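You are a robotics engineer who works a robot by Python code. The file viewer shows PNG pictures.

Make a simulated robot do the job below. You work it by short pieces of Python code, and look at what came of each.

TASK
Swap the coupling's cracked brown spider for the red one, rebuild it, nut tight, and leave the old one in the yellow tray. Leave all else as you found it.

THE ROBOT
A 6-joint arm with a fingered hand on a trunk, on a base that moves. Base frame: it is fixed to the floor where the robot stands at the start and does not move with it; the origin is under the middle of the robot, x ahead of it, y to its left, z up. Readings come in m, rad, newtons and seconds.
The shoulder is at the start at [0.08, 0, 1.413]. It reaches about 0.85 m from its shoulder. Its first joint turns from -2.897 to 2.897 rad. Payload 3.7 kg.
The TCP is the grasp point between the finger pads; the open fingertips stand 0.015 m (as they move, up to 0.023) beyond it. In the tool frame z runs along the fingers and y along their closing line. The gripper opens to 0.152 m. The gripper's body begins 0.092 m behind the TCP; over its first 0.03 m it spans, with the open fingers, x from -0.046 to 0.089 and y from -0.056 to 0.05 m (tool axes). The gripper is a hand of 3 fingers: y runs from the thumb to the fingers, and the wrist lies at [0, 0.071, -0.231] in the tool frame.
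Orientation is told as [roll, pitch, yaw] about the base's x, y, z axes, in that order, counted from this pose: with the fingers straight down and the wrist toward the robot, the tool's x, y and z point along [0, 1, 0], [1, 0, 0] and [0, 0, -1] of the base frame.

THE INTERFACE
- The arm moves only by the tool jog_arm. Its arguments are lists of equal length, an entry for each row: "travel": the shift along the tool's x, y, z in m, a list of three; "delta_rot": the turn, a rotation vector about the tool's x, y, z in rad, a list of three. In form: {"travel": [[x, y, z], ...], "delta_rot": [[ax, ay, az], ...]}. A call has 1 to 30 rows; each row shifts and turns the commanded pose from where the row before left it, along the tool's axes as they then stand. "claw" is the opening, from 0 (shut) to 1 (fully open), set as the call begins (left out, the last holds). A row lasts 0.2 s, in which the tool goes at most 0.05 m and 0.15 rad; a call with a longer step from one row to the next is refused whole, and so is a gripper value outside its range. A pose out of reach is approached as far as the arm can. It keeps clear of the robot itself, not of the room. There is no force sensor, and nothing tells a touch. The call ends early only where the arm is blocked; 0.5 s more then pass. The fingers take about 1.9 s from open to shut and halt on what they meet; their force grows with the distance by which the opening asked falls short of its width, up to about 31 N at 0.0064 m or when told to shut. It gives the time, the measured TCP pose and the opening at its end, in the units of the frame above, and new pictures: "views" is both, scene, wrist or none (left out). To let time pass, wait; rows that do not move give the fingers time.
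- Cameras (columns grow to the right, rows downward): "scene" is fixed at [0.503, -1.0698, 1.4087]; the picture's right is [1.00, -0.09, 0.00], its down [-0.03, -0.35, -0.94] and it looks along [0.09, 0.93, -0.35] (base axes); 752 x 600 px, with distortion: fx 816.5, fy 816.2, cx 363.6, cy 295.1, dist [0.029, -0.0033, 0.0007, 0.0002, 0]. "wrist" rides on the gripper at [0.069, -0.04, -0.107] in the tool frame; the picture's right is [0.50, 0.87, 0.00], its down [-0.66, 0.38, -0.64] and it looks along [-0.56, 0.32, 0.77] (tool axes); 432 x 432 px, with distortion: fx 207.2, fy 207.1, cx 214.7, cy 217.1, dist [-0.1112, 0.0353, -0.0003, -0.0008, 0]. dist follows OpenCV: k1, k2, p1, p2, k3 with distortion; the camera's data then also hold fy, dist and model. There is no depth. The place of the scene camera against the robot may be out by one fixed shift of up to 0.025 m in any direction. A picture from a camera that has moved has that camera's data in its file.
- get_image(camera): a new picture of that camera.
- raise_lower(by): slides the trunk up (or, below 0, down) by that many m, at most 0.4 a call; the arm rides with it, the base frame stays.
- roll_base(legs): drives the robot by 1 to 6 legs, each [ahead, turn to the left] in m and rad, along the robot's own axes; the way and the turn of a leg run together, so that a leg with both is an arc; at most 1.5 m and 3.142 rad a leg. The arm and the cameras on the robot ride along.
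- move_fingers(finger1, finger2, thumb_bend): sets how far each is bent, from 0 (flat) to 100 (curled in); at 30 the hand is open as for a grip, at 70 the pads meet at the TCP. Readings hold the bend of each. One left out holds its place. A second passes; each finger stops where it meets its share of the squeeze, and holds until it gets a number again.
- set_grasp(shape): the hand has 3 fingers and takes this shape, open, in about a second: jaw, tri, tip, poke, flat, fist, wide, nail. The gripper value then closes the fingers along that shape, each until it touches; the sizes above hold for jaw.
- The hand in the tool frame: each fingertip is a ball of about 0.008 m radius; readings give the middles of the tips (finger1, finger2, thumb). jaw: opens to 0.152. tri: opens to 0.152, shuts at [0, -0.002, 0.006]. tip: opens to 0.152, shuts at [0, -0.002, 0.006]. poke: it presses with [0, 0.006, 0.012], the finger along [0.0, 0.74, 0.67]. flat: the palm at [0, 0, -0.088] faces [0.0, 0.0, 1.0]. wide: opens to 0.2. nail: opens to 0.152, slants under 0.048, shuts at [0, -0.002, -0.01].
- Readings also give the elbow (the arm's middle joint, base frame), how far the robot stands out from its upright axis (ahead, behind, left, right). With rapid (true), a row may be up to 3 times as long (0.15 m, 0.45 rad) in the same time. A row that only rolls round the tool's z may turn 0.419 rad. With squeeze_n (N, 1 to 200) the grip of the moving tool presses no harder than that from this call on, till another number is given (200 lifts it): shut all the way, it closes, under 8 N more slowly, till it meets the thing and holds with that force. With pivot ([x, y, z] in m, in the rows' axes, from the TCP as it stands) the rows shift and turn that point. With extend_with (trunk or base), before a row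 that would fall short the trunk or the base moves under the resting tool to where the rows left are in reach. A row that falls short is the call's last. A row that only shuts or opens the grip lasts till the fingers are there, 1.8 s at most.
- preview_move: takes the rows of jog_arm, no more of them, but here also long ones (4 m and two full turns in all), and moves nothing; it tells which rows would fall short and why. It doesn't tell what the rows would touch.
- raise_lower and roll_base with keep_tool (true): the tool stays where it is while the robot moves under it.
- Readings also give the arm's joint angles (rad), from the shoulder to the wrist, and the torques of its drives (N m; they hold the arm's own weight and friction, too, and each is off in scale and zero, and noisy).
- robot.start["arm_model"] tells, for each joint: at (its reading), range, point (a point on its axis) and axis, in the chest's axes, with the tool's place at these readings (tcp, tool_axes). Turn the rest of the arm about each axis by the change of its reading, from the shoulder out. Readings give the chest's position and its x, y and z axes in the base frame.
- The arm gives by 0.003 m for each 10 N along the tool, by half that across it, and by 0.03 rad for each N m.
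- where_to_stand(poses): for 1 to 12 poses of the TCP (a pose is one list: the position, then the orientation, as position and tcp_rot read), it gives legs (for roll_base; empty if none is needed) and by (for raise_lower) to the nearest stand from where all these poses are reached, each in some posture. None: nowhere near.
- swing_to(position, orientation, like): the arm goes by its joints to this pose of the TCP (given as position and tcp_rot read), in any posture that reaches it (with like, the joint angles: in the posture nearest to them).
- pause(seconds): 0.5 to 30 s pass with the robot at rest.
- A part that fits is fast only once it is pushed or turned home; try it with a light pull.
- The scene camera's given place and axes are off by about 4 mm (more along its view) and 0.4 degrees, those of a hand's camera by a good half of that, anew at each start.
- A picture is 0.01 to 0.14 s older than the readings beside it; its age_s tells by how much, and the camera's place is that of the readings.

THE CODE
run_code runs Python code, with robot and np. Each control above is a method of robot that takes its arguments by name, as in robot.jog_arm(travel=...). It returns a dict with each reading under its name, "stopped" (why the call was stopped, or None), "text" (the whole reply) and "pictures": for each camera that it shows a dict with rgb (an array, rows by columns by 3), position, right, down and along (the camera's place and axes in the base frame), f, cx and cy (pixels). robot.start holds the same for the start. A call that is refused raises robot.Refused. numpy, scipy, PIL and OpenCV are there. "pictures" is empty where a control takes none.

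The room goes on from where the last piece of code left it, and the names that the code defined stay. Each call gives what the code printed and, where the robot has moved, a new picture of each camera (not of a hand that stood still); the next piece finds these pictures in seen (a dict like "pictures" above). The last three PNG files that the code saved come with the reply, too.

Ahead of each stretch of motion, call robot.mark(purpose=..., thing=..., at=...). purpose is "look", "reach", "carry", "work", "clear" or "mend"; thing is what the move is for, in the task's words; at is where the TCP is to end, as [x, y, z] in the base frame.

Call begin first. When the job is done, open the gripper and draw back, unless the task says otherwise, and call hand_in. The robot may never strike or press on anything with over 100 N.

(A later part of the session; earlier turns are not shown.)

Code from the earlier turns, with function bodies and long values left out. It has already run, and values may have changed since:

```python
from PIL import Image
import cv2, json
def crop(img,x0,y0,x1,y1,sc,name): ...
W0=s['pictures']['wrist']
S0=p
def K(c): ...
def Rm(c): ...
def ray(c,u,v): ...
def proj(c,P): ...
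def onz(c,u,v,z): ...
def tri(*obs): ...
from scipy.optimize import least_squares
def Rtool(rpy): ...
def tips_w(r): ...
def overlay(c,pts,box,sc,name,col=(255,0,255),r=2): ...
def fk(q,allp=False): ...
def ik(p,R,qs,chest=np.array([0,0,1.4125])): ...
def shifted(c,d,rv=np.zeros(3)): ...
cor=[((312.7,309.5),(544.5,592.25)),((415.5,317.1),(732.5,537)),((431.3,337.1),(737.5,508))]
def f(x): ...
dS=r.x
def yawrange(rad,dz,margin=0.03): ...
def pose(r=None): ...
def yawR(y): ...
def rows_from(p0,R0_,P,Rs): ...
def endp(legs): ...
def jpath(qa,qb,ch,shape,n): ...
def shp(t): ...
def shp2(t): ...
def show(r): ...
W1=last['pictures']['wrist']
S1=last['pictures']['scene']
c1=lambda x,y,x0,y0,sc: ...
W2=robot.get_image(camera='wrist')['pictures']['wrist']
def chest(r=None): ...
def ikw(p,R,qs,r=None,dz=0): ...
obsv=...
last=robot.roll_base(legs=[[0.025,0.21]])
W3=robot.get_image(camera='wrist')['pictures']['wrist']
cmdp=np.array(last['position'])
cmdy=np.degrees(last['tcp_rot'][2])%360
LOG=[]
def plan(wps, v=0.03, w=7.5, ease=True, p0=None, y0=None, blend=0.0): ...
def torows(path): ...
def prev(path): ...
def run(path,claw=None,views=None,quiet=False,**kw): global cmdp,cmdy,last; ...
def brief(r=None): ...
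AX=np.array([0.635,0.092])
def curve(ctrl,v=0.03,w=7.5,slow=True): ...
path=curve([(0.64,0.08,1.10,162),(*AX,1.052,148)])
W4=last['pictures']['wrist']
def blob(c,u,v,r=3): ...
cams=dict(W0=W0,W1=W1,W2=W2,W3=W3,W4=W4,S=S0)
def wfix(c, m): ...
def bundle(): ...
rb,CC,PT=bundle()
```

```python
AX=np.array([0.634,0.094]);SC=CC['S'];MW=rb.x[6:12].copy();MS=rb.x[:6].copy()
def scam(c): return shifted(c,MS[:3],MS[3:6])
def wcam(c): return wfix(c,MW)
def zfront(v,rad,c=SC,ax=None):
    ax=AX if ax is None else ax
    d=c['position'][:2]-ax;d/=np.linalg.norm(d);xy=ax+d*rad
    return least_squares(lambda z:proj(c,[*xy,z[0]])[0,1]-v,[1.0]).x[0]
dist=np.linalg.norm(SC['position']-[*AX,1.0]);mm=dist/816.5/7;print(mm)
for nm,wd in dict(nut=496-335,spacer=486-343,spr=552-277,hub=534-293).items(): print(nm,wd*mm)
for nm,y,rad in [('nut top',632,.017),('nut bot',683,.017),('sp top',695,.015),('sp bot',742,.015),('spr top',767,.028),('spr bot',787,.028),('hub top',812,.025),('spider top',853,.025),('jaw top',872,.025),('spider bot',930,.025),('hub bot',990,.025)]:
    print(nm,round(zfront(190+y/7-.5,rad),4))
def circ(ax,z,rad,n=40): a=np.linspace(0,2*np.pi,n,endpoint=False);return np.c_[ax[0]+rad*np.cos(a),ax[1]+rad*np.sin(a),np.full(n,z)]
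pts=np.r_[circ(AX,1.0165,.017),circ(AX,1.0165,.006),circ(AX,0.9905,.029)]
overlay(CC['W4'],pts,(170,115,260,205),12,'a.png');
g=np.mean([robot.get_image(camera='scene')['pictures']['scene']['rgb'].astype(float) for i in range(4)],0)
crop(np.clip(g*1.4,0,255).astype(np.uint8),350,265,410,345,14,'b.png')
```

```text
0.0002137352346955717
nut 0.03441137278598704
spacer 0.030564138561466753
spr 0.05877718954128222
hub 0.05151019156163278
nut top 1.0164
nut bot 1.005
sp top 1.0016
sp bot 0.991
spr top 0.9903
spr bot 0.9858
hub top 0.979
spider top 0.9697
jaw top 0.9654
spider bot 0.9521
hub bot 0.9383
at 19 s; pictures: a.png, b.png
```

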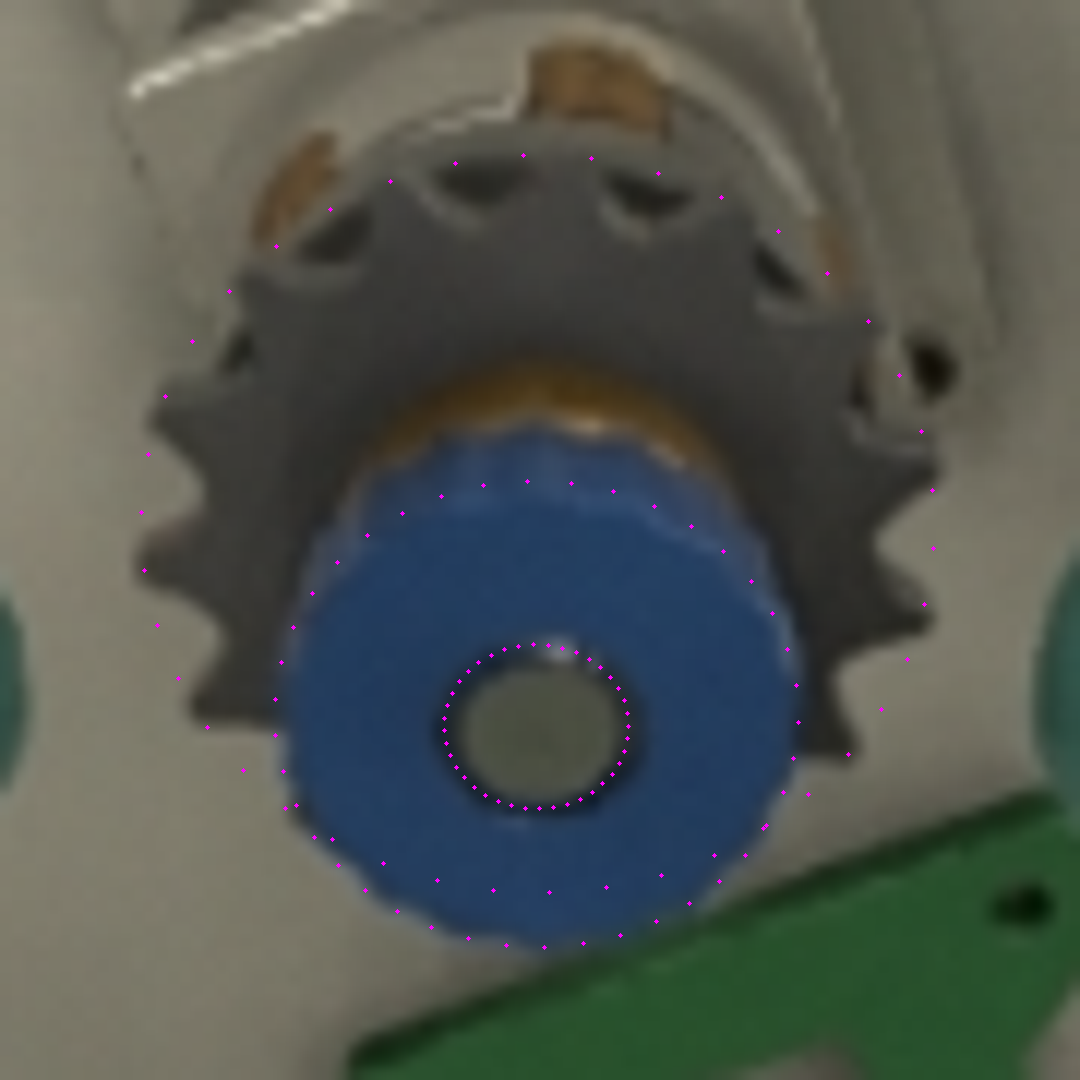

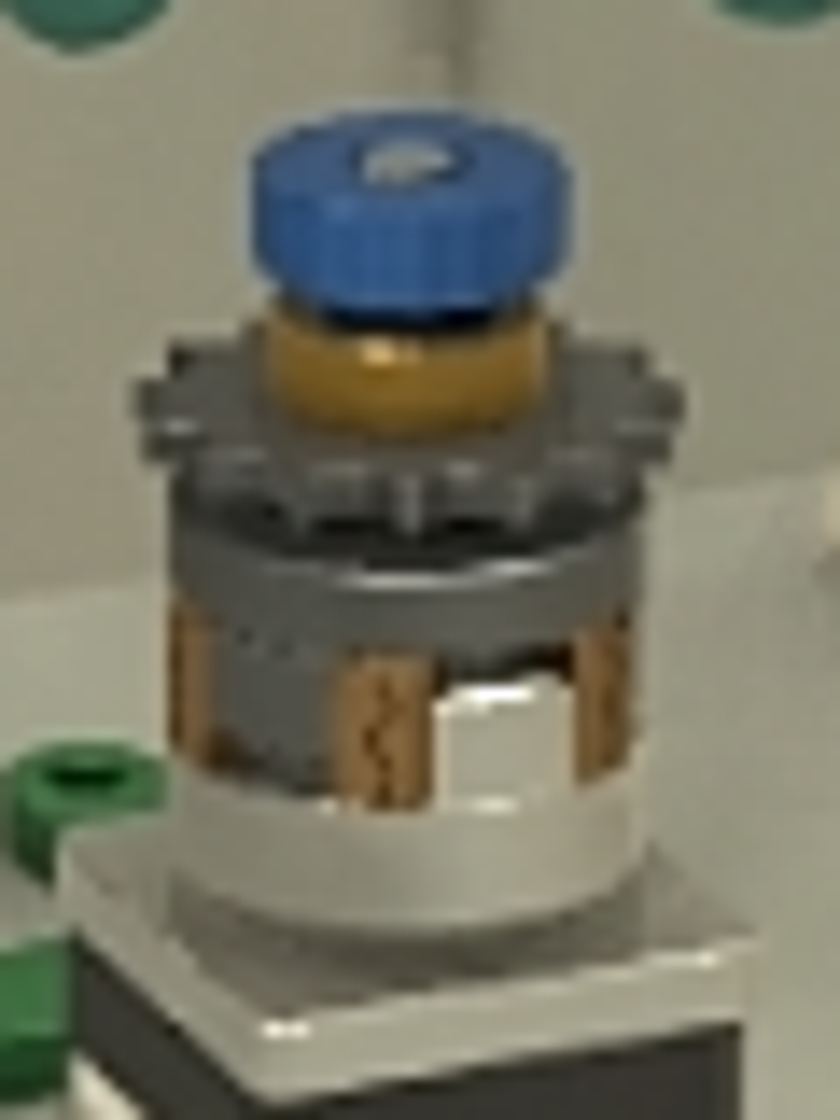

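```python
for y0 in (110,114,118,122):
    path=np.r_[curve([(*AX,1.025,140),(*AX,1.016,y0)],v=0.012)];print(y0,prev(path))
for y1 in (230,234,238):
    path=plan([(*AX,1.016,y1)]);print(y1,prev(path))
```

```text
110 every row is in reach
114 every row is in reach
118 every row is in reach
122 every row is in reach
230 every row is in reach
234 every row is in reach
238 every row is in reach
at 19 s; pictures: scene, wrist
```

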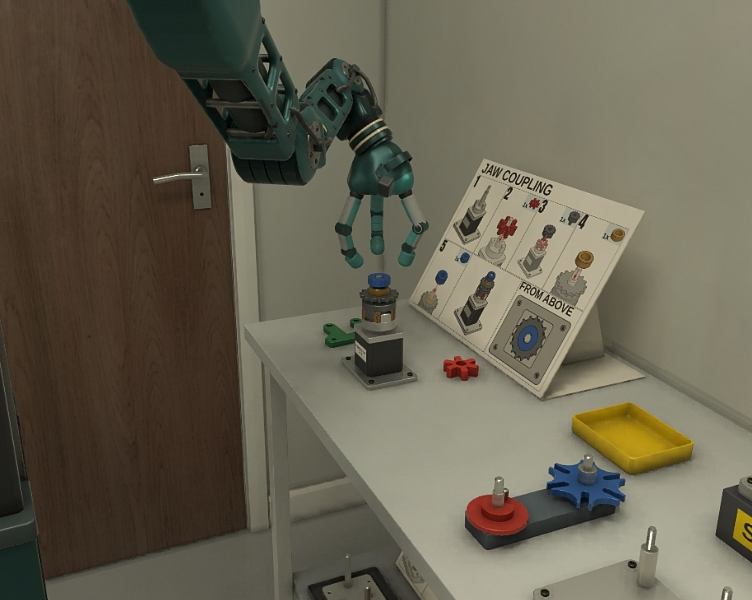

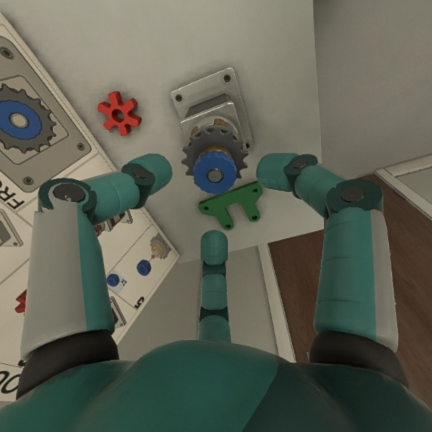

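```python
robot.mark(purpose='reach',thing='blue nut',at=[*AX,1.016])
path=curve([(*AX,1.02,140),(*AX,1.0155,114)],v=0.012,w=6)
run(path,claw=0.31,views='both')
def views(box=(160,130,270,240),sbox=(335,240,425,340),pts=[],ws=8,ss=9,gain=1.3):
    w=wcam(robot.get_image(camera='wrist')['pictures']['wrist']);sc=scam(robot.get_image(camera='scene')['pictures']['scene'])
    a=overlay(w,pts,box,ws,None);b=overlay(sc,pts,sbox,ss,None,r=1)
    H=max(a.shape[0],b.shape[0]);im=np.zeros((H,a.shape[1]+b.shape[1],3),np.uint8);im[:a.shape[0],:a.shape[1]]=a;im[:b.shape[0],a.shape[1]:]=b
    Image.fromarray(np.clip(im*gain,0,255).astype(np.uint8)).save('v.png');return w,sc
W5,_=views(pts=np.r_[circ(AX,1.0165,.017),circ(AX,1.0165,.006,16)],box=(160,150,270,260))
```

```text
t 20.7 stop None pos [0.6333, 0.0929, 1.015] err mm [-0.7 -1.1 -0.5] rpy [ -0.17  -0.06 114.19] cmd y 114.0 w 0.0472 
  tips [[0.0275, 0.0161, 0.0066], [-0.026, 0.0165, 0.0061], [-0.0006, -0.0323, 0.0066]] bend [58.0, 58.0, 57.0] 
  q [-0.866, 0.988, 0.0, 0.457, -0.503, -1.937, -0.834] tq [0.45, 18.35, 0.66, 4.6, -0.38, -0.51, 0.06] chest z 1.4726
at 21 s; pictures: scene, wrist, v.png
```

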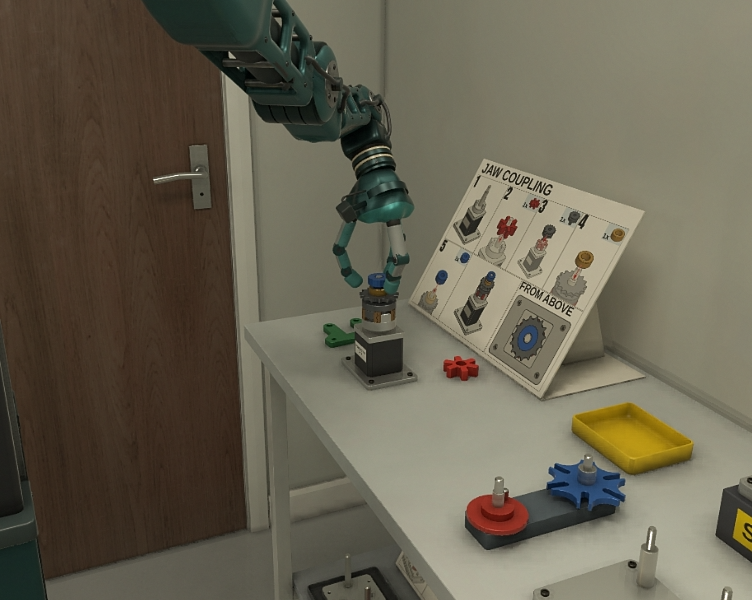

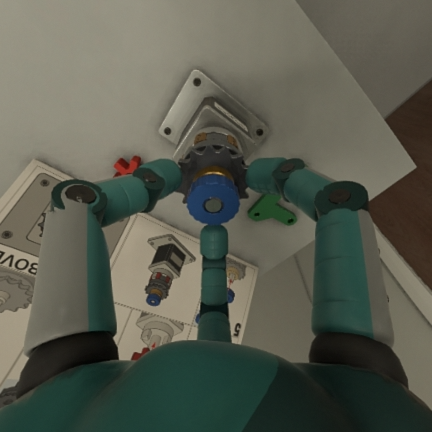

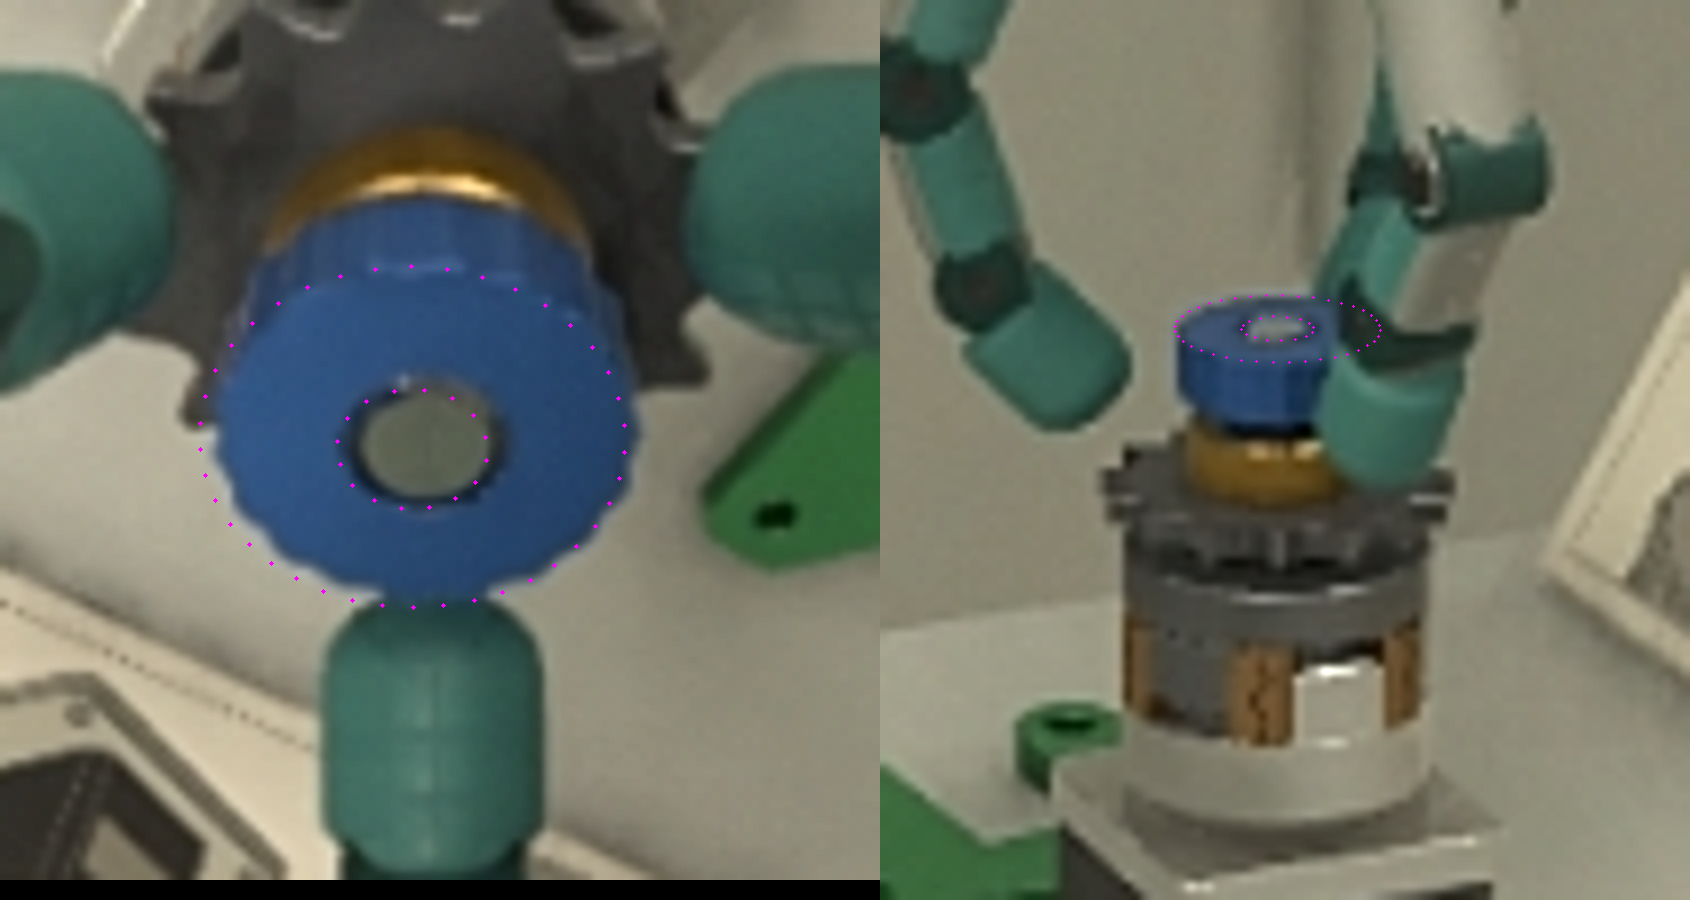

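```python
def hold(n=1): return np.array([np.r_[cmdp,cmdy]]*n)
robot.mark(purpose='work',thing='blue nut',at=[*AX,1.016])
run(hold(),claw=0,views='wrist');Wg=last['pictures']['wrist']
run(plan([(*AX,1.0158,126)],w=4).tolist()+plan([(*AX,1.0165,234)],w=9,p0=[*AX,1.0158],y0=126).tolist())
W6,_=views(pts=np.r_[circ(AX,1.0165,.017),circ(AX,1.0165,.006,16)],box=(160,150,270,260))
crop(Wg['rgb'],160,150,270,260,8,'a.png')
```

```text
t 22.8 stop None pos [0.6333, 0.0933, 1.0149] err mm [-0.7 -0.7 -0.6] rpy [ -0.06  -0.17 114.19] cmd y 114.0 w 0.0294 
  tips [[0.0181, 0.0113, 0.0058], [-0.0186, 0.0105, 0.0058], [0.0002, -0.022, 0.0044]] bend [63.0, 63.0, 62.0] 
  q [-0.866, 0.99, 0.0, 0.454, -0.503, -1.936, -0.836] tq [0.1, 20.06, 0.78, 5.53, -0.68, -0.86, 0.0] chest z 1.4726
Traceback (most recent call last):
  File "code22", line 5, in <module>
    run(plan([(*AX,1.0158,126)],w=4).tolist()+plan([(*AX,1.0165,234)],w=9,p0=[*AX,1.0158],y0=126).tolist())
    ~~~^^^^^^^^^^^^^^^^^^^^^^^^^^^^^^^^^^^^^^^^^^^^^^^^^^^^^^^^^^^^^^^^^^^^^^^^^^^^^^^^^^^^^^^^^^^^^^^^^^^^
  File "code16", line 19, in run
    T,D=torows(path)
        ~~~~~~^^^^^^
  File "code16", line 14, in torows
    return rows_from(cmdp,yawR(cmdy),[a[:3] for a in path],[yawR(a[3]) for a in path])
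  File "code7", line 10, in rows_from
    T.append((R.T@(pn-p)).tolist());D.append(Rot.from_matrix(R.T@Rn).as_rotvec().tolist());p,R=pn,Rn
                   ~~^~
TypeError: unsupported operand type(s) for -: 'list' and 'list'
at 23 s; pictures: scene, wrist
```

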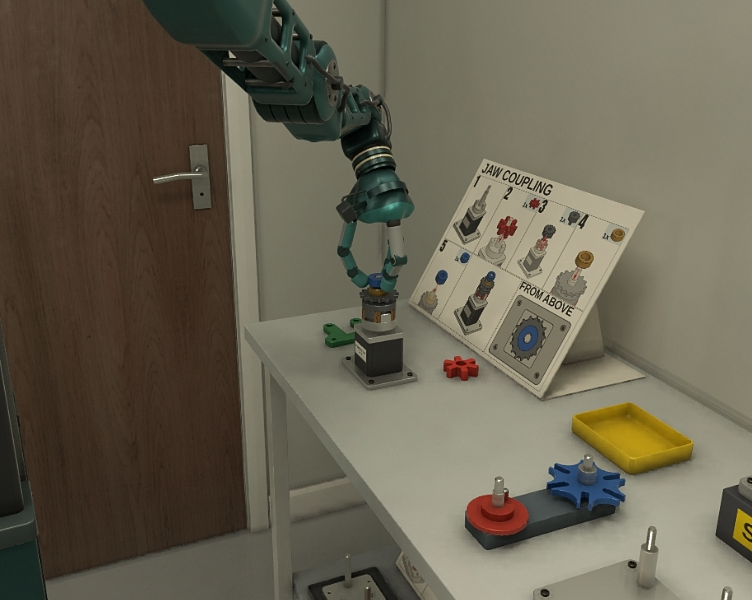

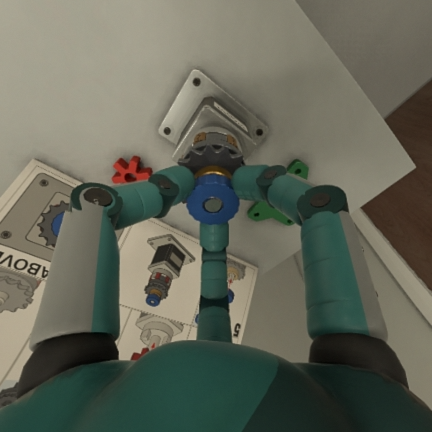

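```python
_=views(box=(160,140,270,250))
```

```text
at 23 s; pictures: v.png
```

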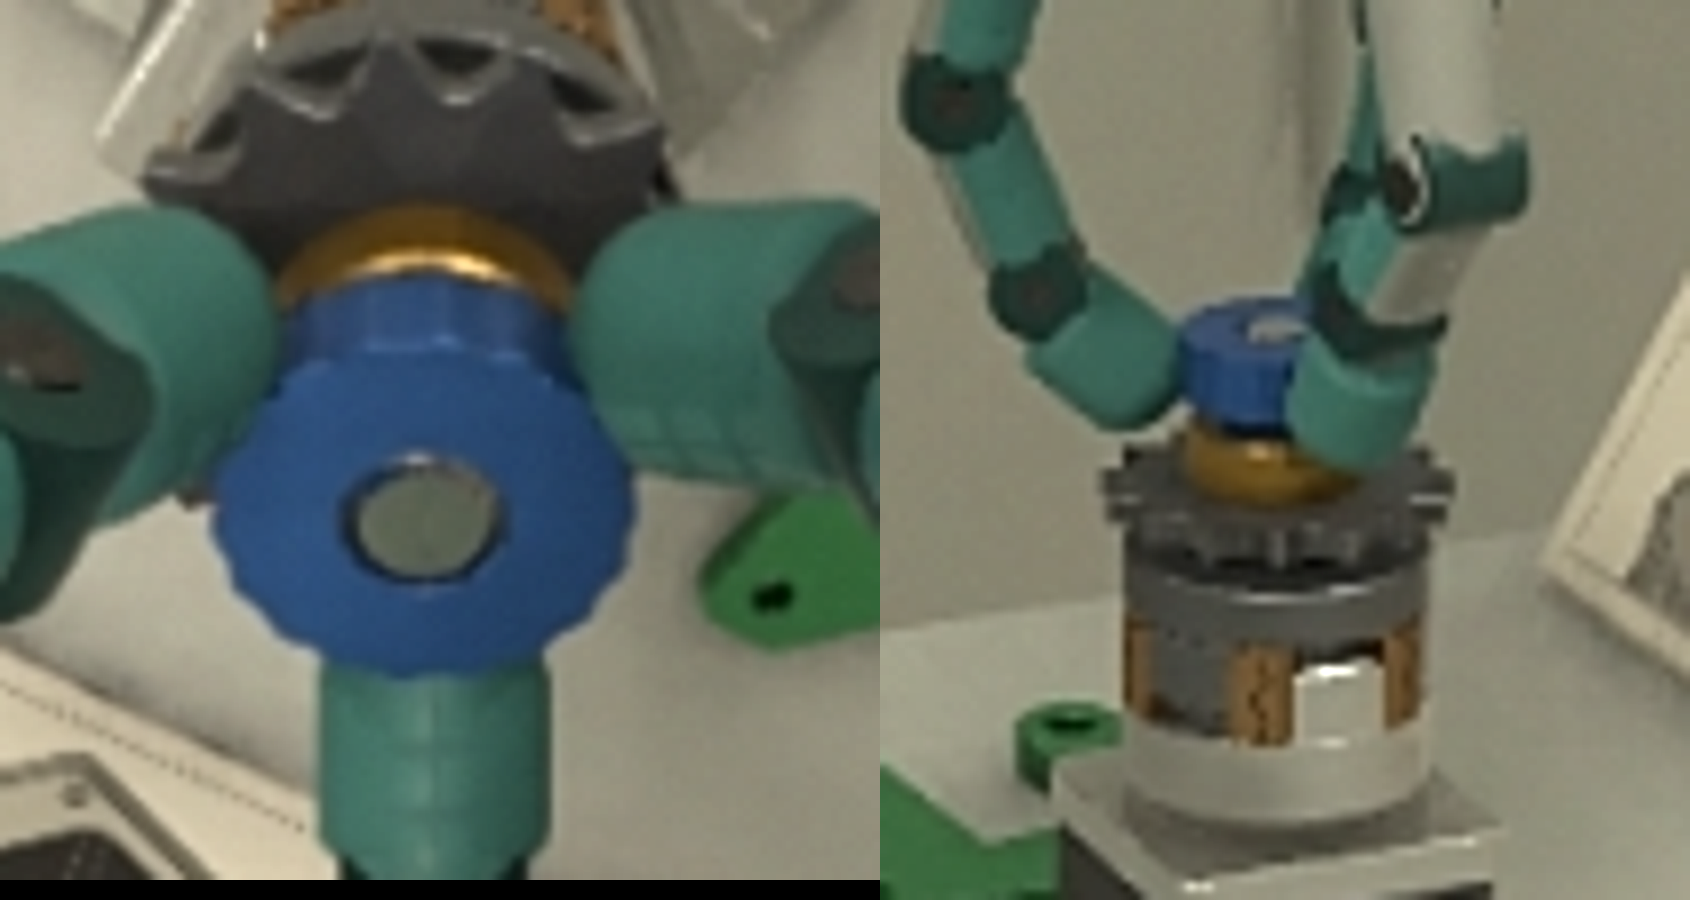

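```python
robot.mark(purpose='work',thing='blue nut',at=[*AX,1.0165])
run(np.r_[plan([(*AX,1.0157,126)],w=4),plan([(*AX,1.0167,234)],w=9,p0=[*AX,1.0157],y0=126)])
W6,_=views(box=(160,140,270,250))
```

```text
t 26.2 stop None pos [0.6332, 0.0939, 1.0173] err mm [-0.8 -0.1  0.6] rpy [  0.11   0.06 233.89] cmd y 234.0 w 0.0297 
  tips [[0.0181, 0.0113, 0.0058], [-0.0186, 0.0105, 0.0058], [0.0002, -0.022, 0.0044]] bend [63.0, 63.0, 62.0] 
  q [-0.799, 0.469, 0.0, 1.473, -0.147, -1.258, -2.934] tq [-0.78, 19.19, 0.66, 8.15, 0.38, 1.94, 0.34] chest z 1.4727
at 26 s; pictures: scene, wrist, v.png
```

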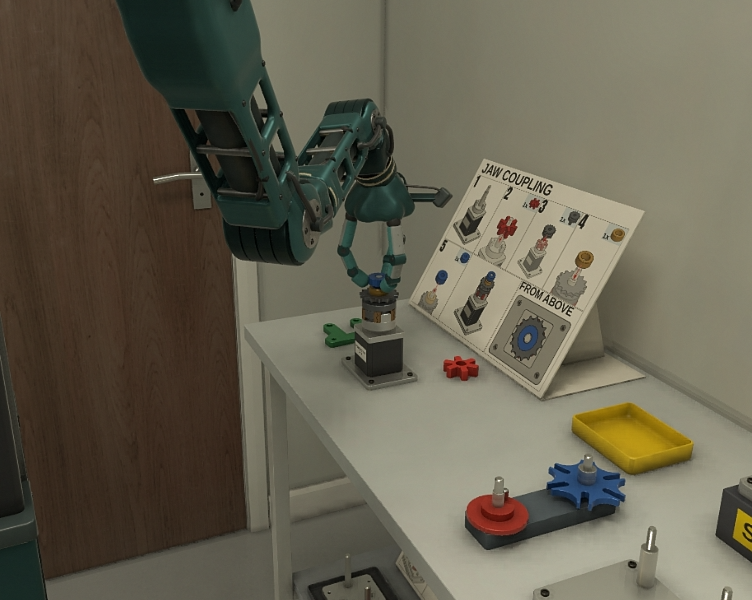

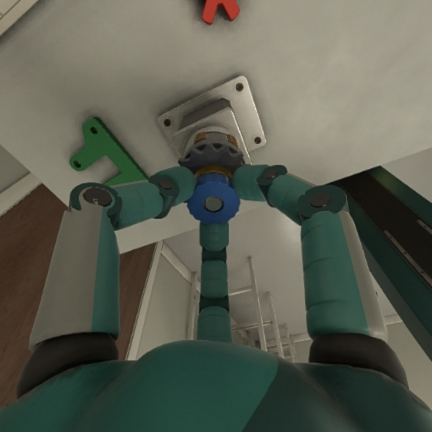

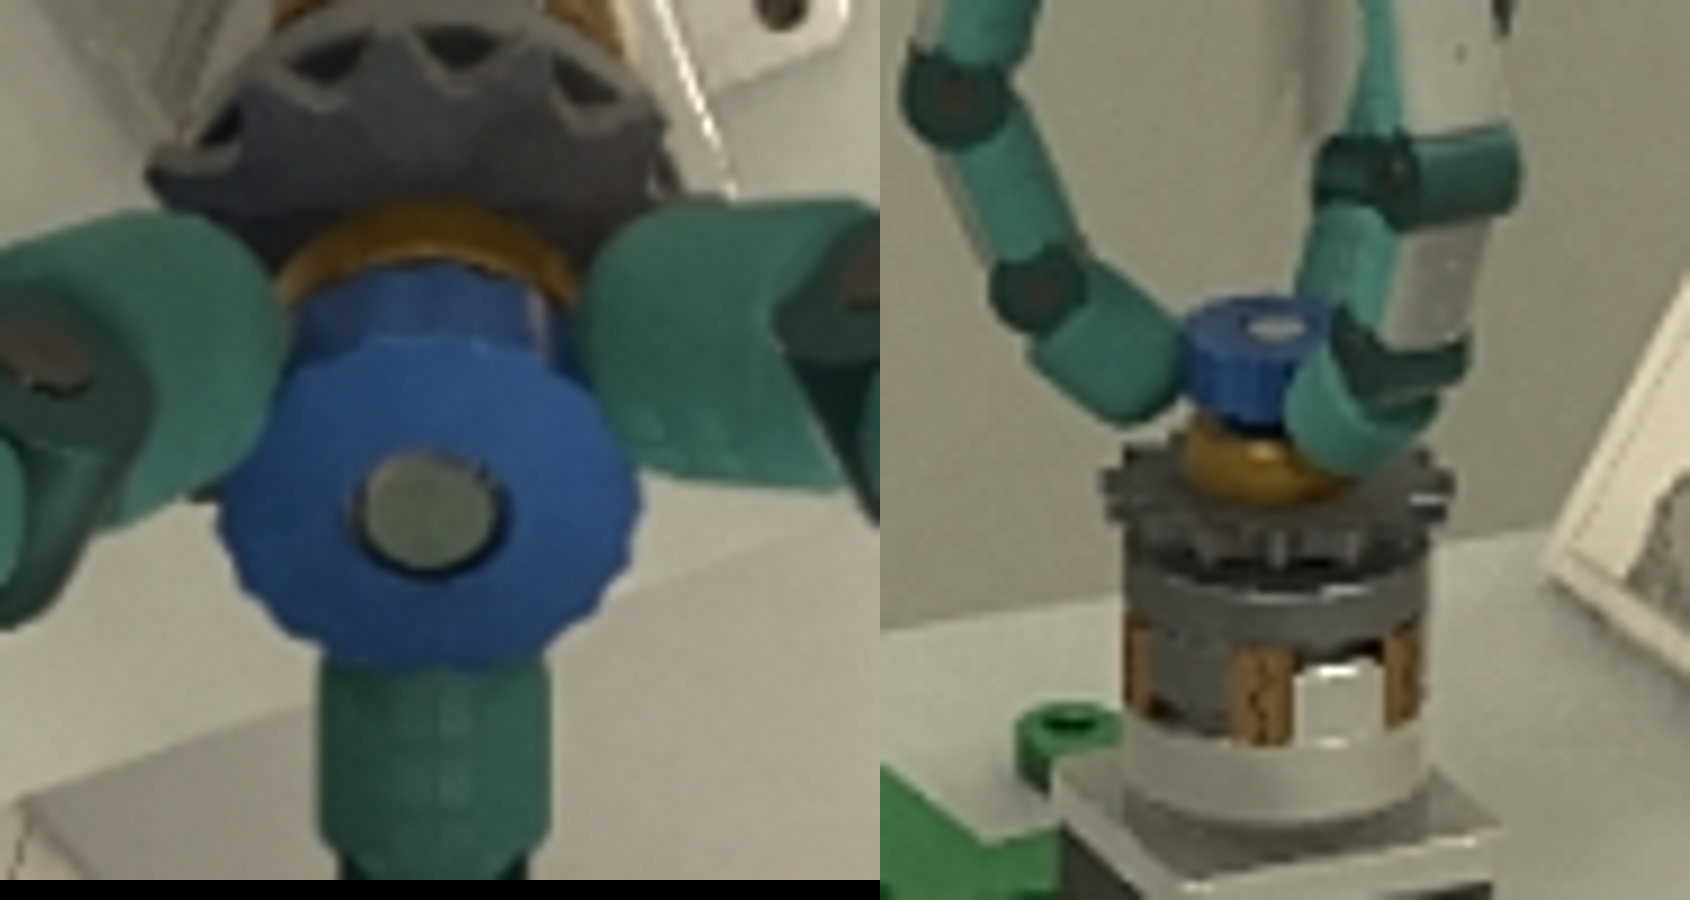

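```python
from scipy.ndimage import map_coordinates
import matplotlib; matplotlib.use('Agg'); import matplotlib.pyplot as plt
def samp(c,P):
    uv=proj(c,P.reshape(-1,3));im=c['rgb'].astype(float)
    return np.stack([map_coordinates(im[...,k],[uv[:,1],uv[:,0]],order=3,mode='nearest') for k in range(3)],-1).reshape(P.shape[:-1]+(3,))
def ortho(c,ctr,z,half=0.035,res=0.0001):
    a=np.arange(-half,half,res);X,Y=np.meshgrid(ctr[0]+a,ctr[1]-a)
    return np.clip(samp(c,np.stack([X,Y,np.full_like(X,z)],-1)),0,255).astype(np.uint8)
Wg2=wcam(Wg)
ims=[ortho(c,AX,1.0165,0.025,0.0001) for c in (CC['W4'],Wg2,W6)]
Image.fromarray(np.clip(np.hstack(ims)*1.5,0,255).astype(np.uint8)).save('a.png')
def nutz(c):
    # height of the blue band along a column through the near face of the nut, scene camera
    im=c['rgb'].astype(float);b=(im[...,2]-0.5*(im[...,0]+im[...,1]))/(im.sum(2)+30)
    return b[268:295,372:378].mean(1)
Sa=S1;Sb=robot.get_image(camera='scene')['pictures']['scene']
print(np.c_[np.arange(268,295),nutz(S0),nutz(Sa),nutz(Sb)].round(3))
```

```text
Traceback (most recent call last):
  File "code25", line 3, in <module>
    import matplotlib; matplotlib.use('Agg'); import matplotlib.pyplot as plt
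    ^^^^^^^^^^^^^^^^^
ModuleNotFoundError: No module named 'matplotlib'
at 26 s; pictures: none, as the robot has not moved
```

```python
from scipy.ndimage import map_coordinates
def samp(c,P):
    uv=proj(c,P.reshape(-1,3));im=c['rgb'].astype(float)
    return np.stack([map_coordinates(im[...,k],[uv[:,1],uv[:,0]],order=3,mode='nearest') for k in range(3)],-1).reshape(P.shape[:-1]+(3,))
def ortho(c,ctr,z,half=0.035,res=0.0001):
    a=np.arange(-half,half,res);X,Y=np.meshgrid(ctr[0]+a,ctr[1]-a)
    return np.clip(samp(c,np.stack([X,Y,np.full_like(X,z)],-1)),0,255).astype(np.uint8)
Wg2=wcam(Wg)
ims=[ortho(c,AX,1.0165,0.025,0.0001) for c in (CC['W4'],Wg2,W6)]
Image.fromarray(np.clip(np.hstack(ims)*1.5,0,255).astype(np.uint8)).save('a.png')
def nutz(c):
    im=c['rgb'].astype(float);b=(im[...,2]-0.5*(im[...,0]+im[...,1]))/(im.sum(2)+30)
    return b[268:295,372:378].mean(1)
Sa=S1;Sb=robot.get_image(camera='scene')['pictures']['scene']
print(np.c_[np.arange(268,295),nutz(S0),nutz(Sa),nutz(Sb)].round(3))
```

```text
[[268.     -0.055  -0.054  -0.052]
 [269.     -0.055  -0.055  -0.053]
 [270.     -0.055  -0.054  -0.055]
 [271.     -0.044  -0.045  -0.045]
 [272.     -0.005  -0.007  -0.017]
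 [273.      0.065   0.065   0.049]
 [274.      0.122   0.124   0.097]
 [275.      0.129   0.13    0.095]
 [276.      0.124   0.123   0.078]
 [277.      0.125   0.126   0.091]
 [278.      0.154   0.156   0.12 ]
 [279.      0.171   0.174   0.154]
 [280.      0.205   0.204   0.202]
 [281.      0.22    0.22    0.211]
 [282.      0.211   0.212   0.212]
 [283.      0.208   0.211   0.214]
 [284.      0.206   0.211   0.203]
 [285.      0.189   0.19    0.169]
 [286.      0.145   0.15    0.149]
 [287.      0.143   0.142   0.091]
 [288.     -0.118  -0.105  -0.121]
 [289.     -0.156  -0.155  -0.159]
 [290.     -0.196  -0.193  -0.201]
 [291.     -0.25   -0.253  -0.252]
 [292.     -0.244  -0.246  -0.248]
 [293.     -0.238  -0.238  -0.237]
 [294.     -0.225  -0.223  -0.23 ]]
at 26 s; pictures: a.png
```

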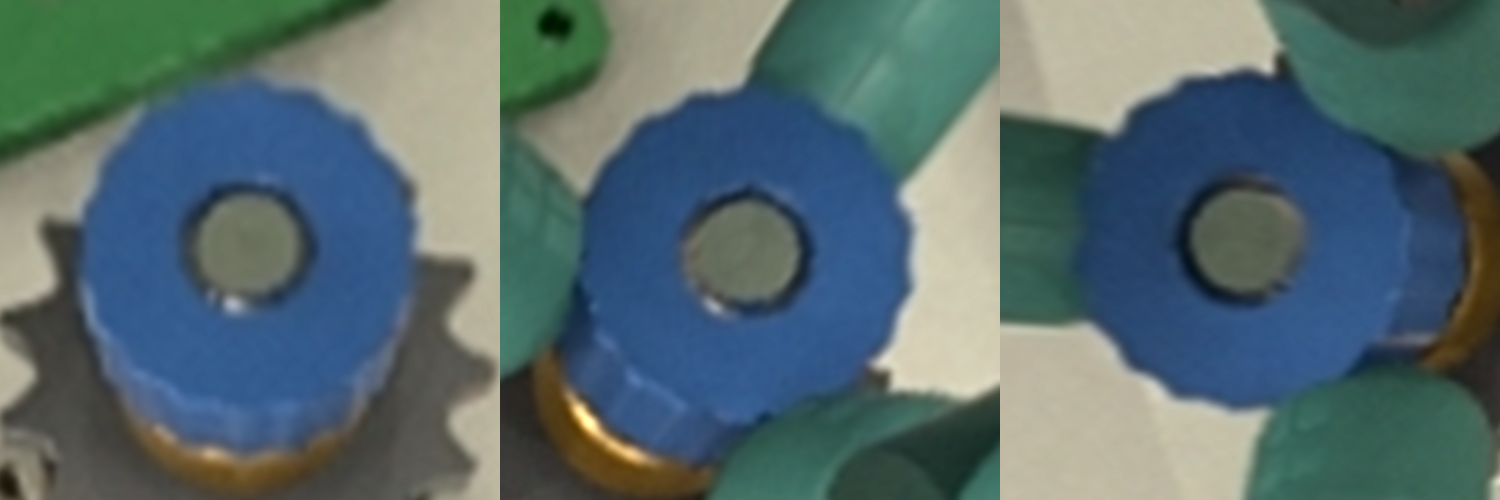

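```python
def blueness(x): return (x[...,2]-0.5*(x[...,0]+x[...,1]))/(x.sum(-1)+30)
def outline(c,z,ctr=None,angs=None):
    ctr=AX if ctr is None else ctr
    a=np.radians(np.arange(0,360,1.0));rr=np.arange(0.012,0.021,0.00005)
    P=np.stack([ctr[0]+np.cos(a)[:,None]*rr,ctr[1]+np.sin(a)[:,None]*rr,np.full((360,len(rr)),z)],-1)
    return samp(c,P),rr
rowsim=[]
for c in (CC['W4'],W5,Wg2,W6):
    x,rr=outline(c,1.0165)
    rowsim.append(cv2.resize(np.clip(x.transpose(1,0,2)[::-1]*1.6,0,255).astype(np.uint8),(1440,230)))
im=np.vstack(rowsim).copy()
for a in range(0,360,20): cv2.line(im,(a*4,0),(a*4,12),(255,0,255),1);cv2.putText(im,str(a),(a*4+2,24),0,0.4,(255,0,255))
Image.fromarray(im).save('a.png')
```

```text
at 26 s; pictures: a.png
```

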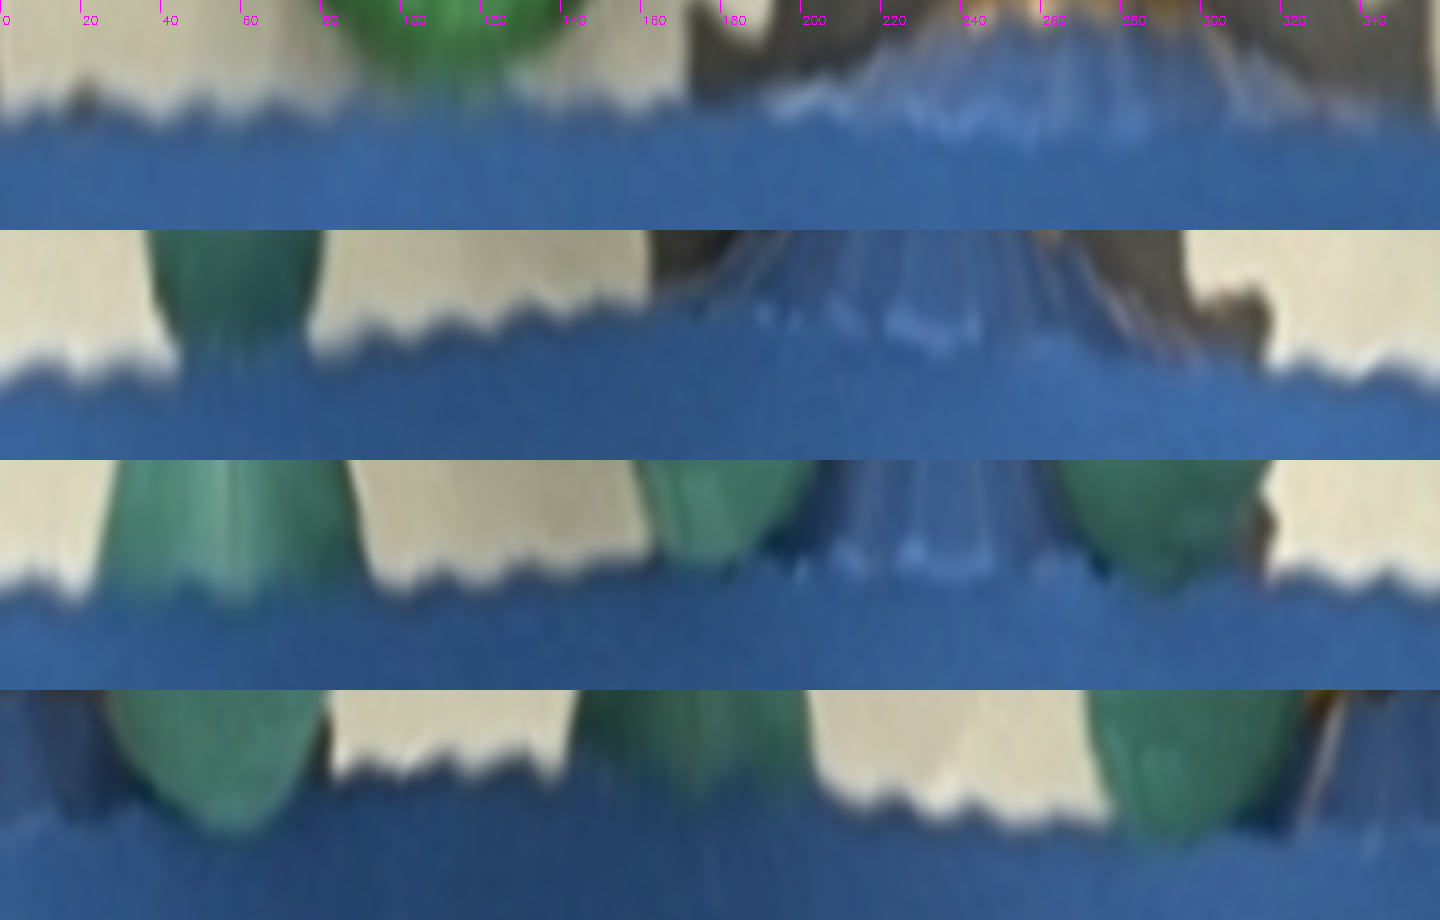

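```python
robot.mark(purpose='work',thing='blue nut',at=[*AX,1.0165])
run(np.r_[hold(1),plan([(*AX,1.0165,114)],w=15)],claw=0.30)
W7,S7=views(box=(160,150,270,260))
Image.fromarray(np.clip(np.hstack([ortho(c,AX,1.0165,0.025,0.0001) for c in (W5,W7)])*1.5,0,255).astype(np.uint8)).save('a.png')
print(np.c_[np.arange(268,295),nutz(S0),nutz(S7)].round(3).T)
```

```text
t 29.4 stop None pos [0.6331, 0.0939, 1.0184] err mm [-0.9 -0.1  1.9] rpy [ -0.06   0.   113.96] cmd y 114.0 w 0.0467 
  tips [[0.0274, 0.0167, 0.0067], [-0.0268, 0.0156, 0.006], [0.0, -0.0303, 0.0061]] bend [58.0, 58.0, 58.0] 
  q [-0.866, 0.988, 0.0, 0.466, -0.503, -1.948, -0.84] tq [0.55, 18.44, 0.73, 4.11, -0.33, -0.43, 0.14] chest z 1.4735
[[268.    269.    270.    271.    272.    273.    274.    275.    276.
  277.    278.    279.    280.    281.    282.    283.    284.    285.
  286.    287.    288.    289.    290.    291.    292.    293.    294.   ]
 [ -0.055  -0.055  -0.055  -0.044  -0.005   0.065   0.122   0.129   0.124
    0.125   0.154   0.171   0.205   0.22    0.211   0.208   0.206   0.189
    0.145   0.143  -0.118  -0.156  -0.196  -0.25   -0.244  -0.238  -0.225]
 [ -0.052  -0.053  -0.053  -0.042  -0.01    0.061   0.106   0.11    0.095
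    0.109   0.137   0.166   0.207   0.213   0.208   0.208   0.199   0.174
    0.146   0.088  -0.128  -0.156  -0.198  -0.26   -0.247  -0.237  -0.219]]
at 29 s; pictures: scene, wrist, v.png, a.png
```

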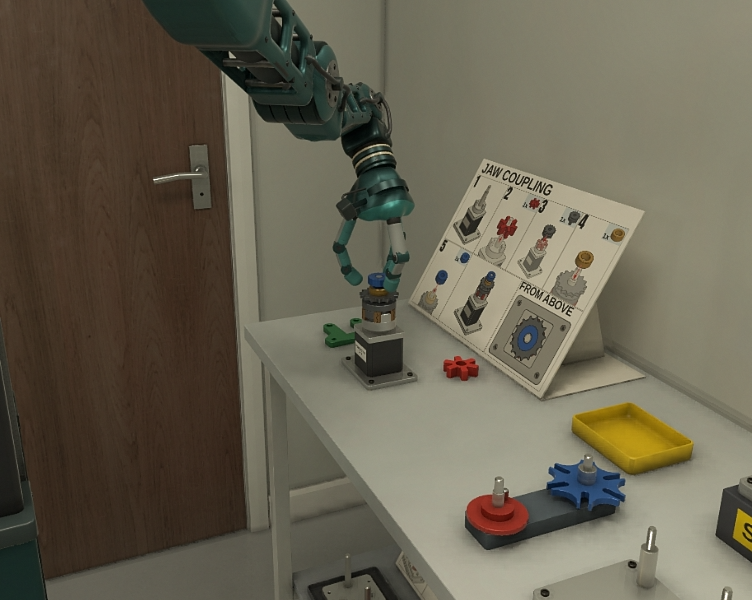

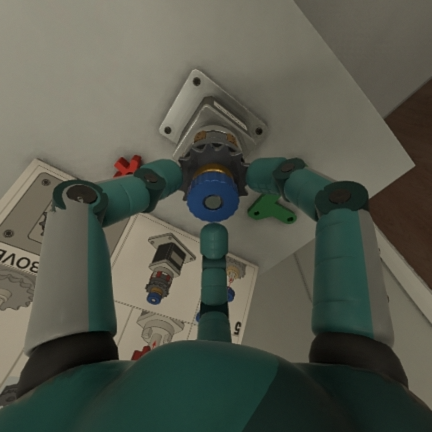

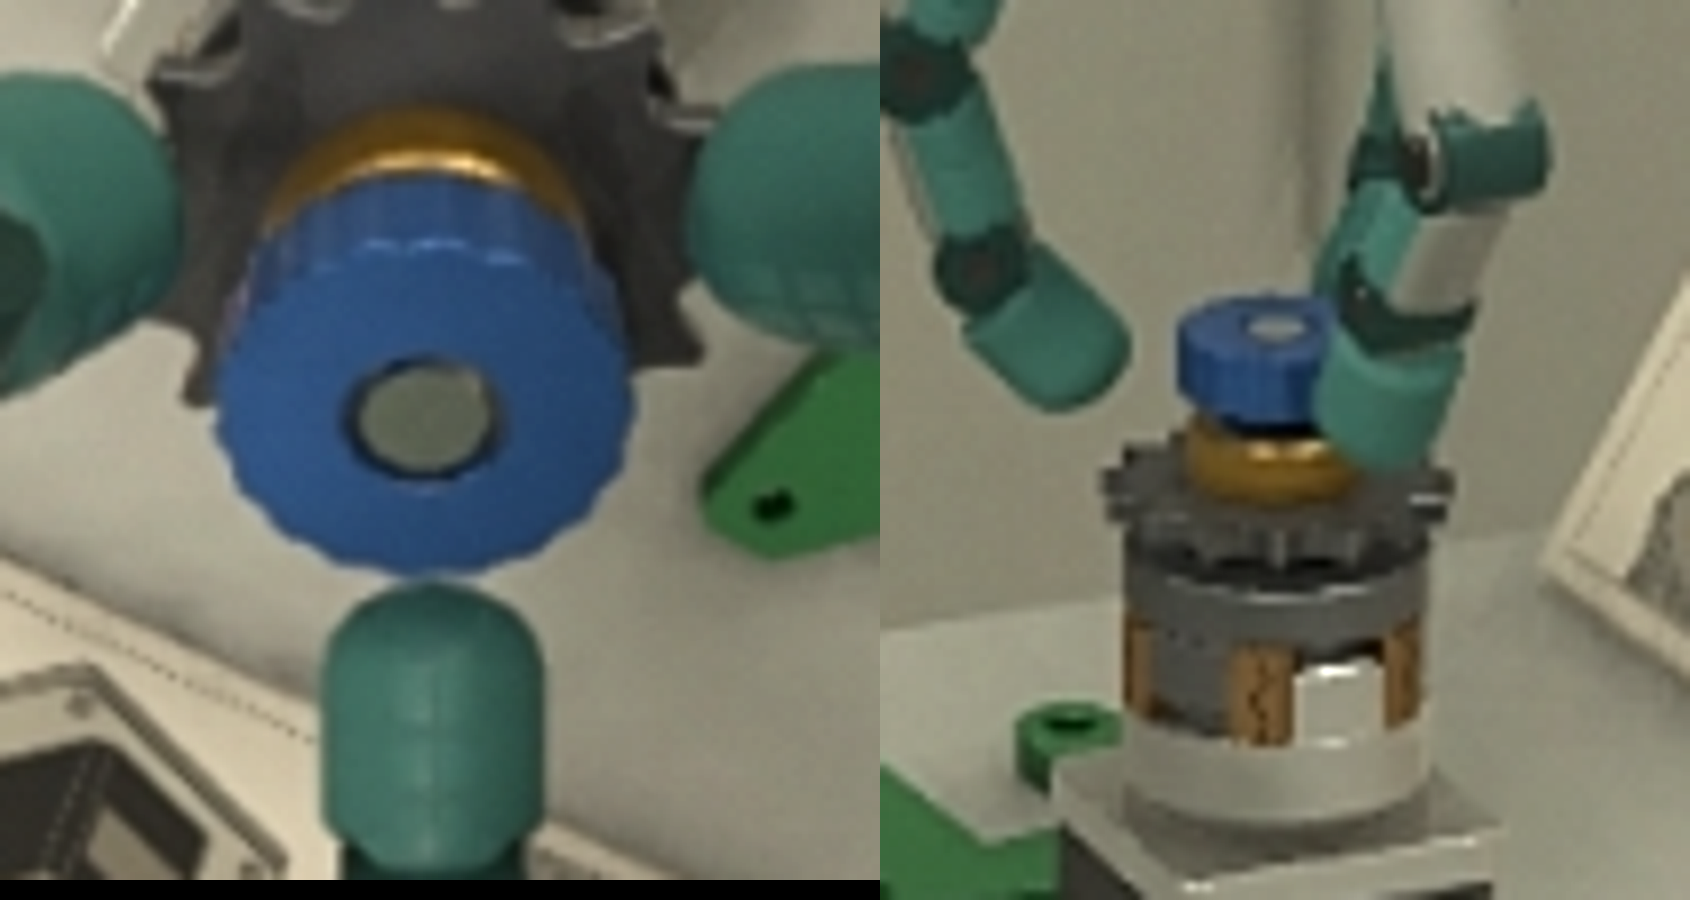

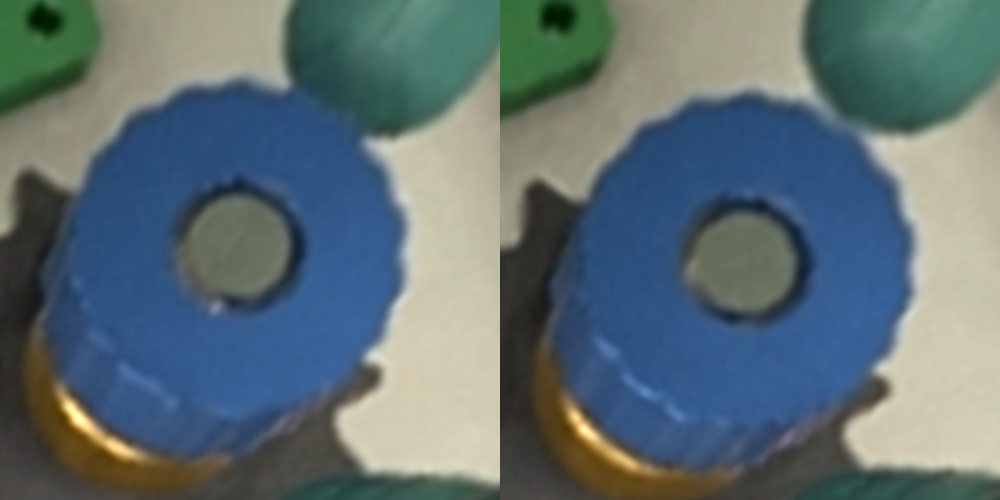

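```python
robot.mark(purpose='work',thing='blue nut',at=[*AX,1.0165])
run(hold(),claw=0,views='wrist');Wa=wcam(last['pictures']['wrist'])
run(plan([(*AX,1.0165,144)],w=7.5),views='wrist');Wb=wcam(last['pictures']['wrist'])
def unwrap(cs,z,name='a.png'):
    rowsim=[]
    for c in cs:
        x,rr=outline(c,z)
        rowsim.append(cv2.resize(np.clip(x.transpose(1,0,2)[::-1]*1.6,0,255).astype(np.uint8),(1440,230)))
    im=np.vstack(rowsim).copy()
    for a in range(0,360,20): cv2.line(im,(a*4,0),(a*4,12),(255,0,255),1);cv2.putText(im,str(a),(a*4+2,24),0,0.4,(255,0,255))
    Image.fromarray(im).save(name)
unwrap([Wa,Wb],1.0165)
Image.fromarray(np.hstack([overlay(c,[],(175,160,255,240),10,None) for c in (Wa,Wb)])).save('b.png')
```

```text
t 30.8 stop None pos [0.6328, 0.0925, 1.0178] err mm [-1.2 -1.5  1.3] rpy [ -0.06   0.   113.96] cmd y 114.0 w 0.031 
  tips [[0.0179, 0.0097, 0.006], [-0.0184, 0.0114, 0.0054], [-0.0001, -0.023, 0.0053]] bend [64.0, 63.0, 61.0] 
  q [-0.866, 0.99, 0.0, 0.463, -0.501, -1.946, -0.836] tq [0.59, 19.63, 0.72, 4.46, -0.81, -0.49, 0.17] chest z 1.4735
t 32.1 stop None pos [0.6313, 0.0926, 1.0178] err mm [-2.7 -1.4  1.3] rpy [  0.11   0.17 144.04] cmd y 144.0 w 0.031 
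  tips [[0.0179, 0.0097, 0.006], [-0.0184, 0.0114, 0.0054], [-0.0001, -0.023, 0.0053]] bend [64.0, 63.0, 61.0] 
  q [-0.902, 0.782, 0.0, 0.895, -0.691, -1.855, -1.4] tq [-0.01, 20.07, 0.9, 6.2, -0.64, 0.57, 0.3] chest z 1.4735
at 32 s; pictures: scene, wrist, a.png, b.png
```

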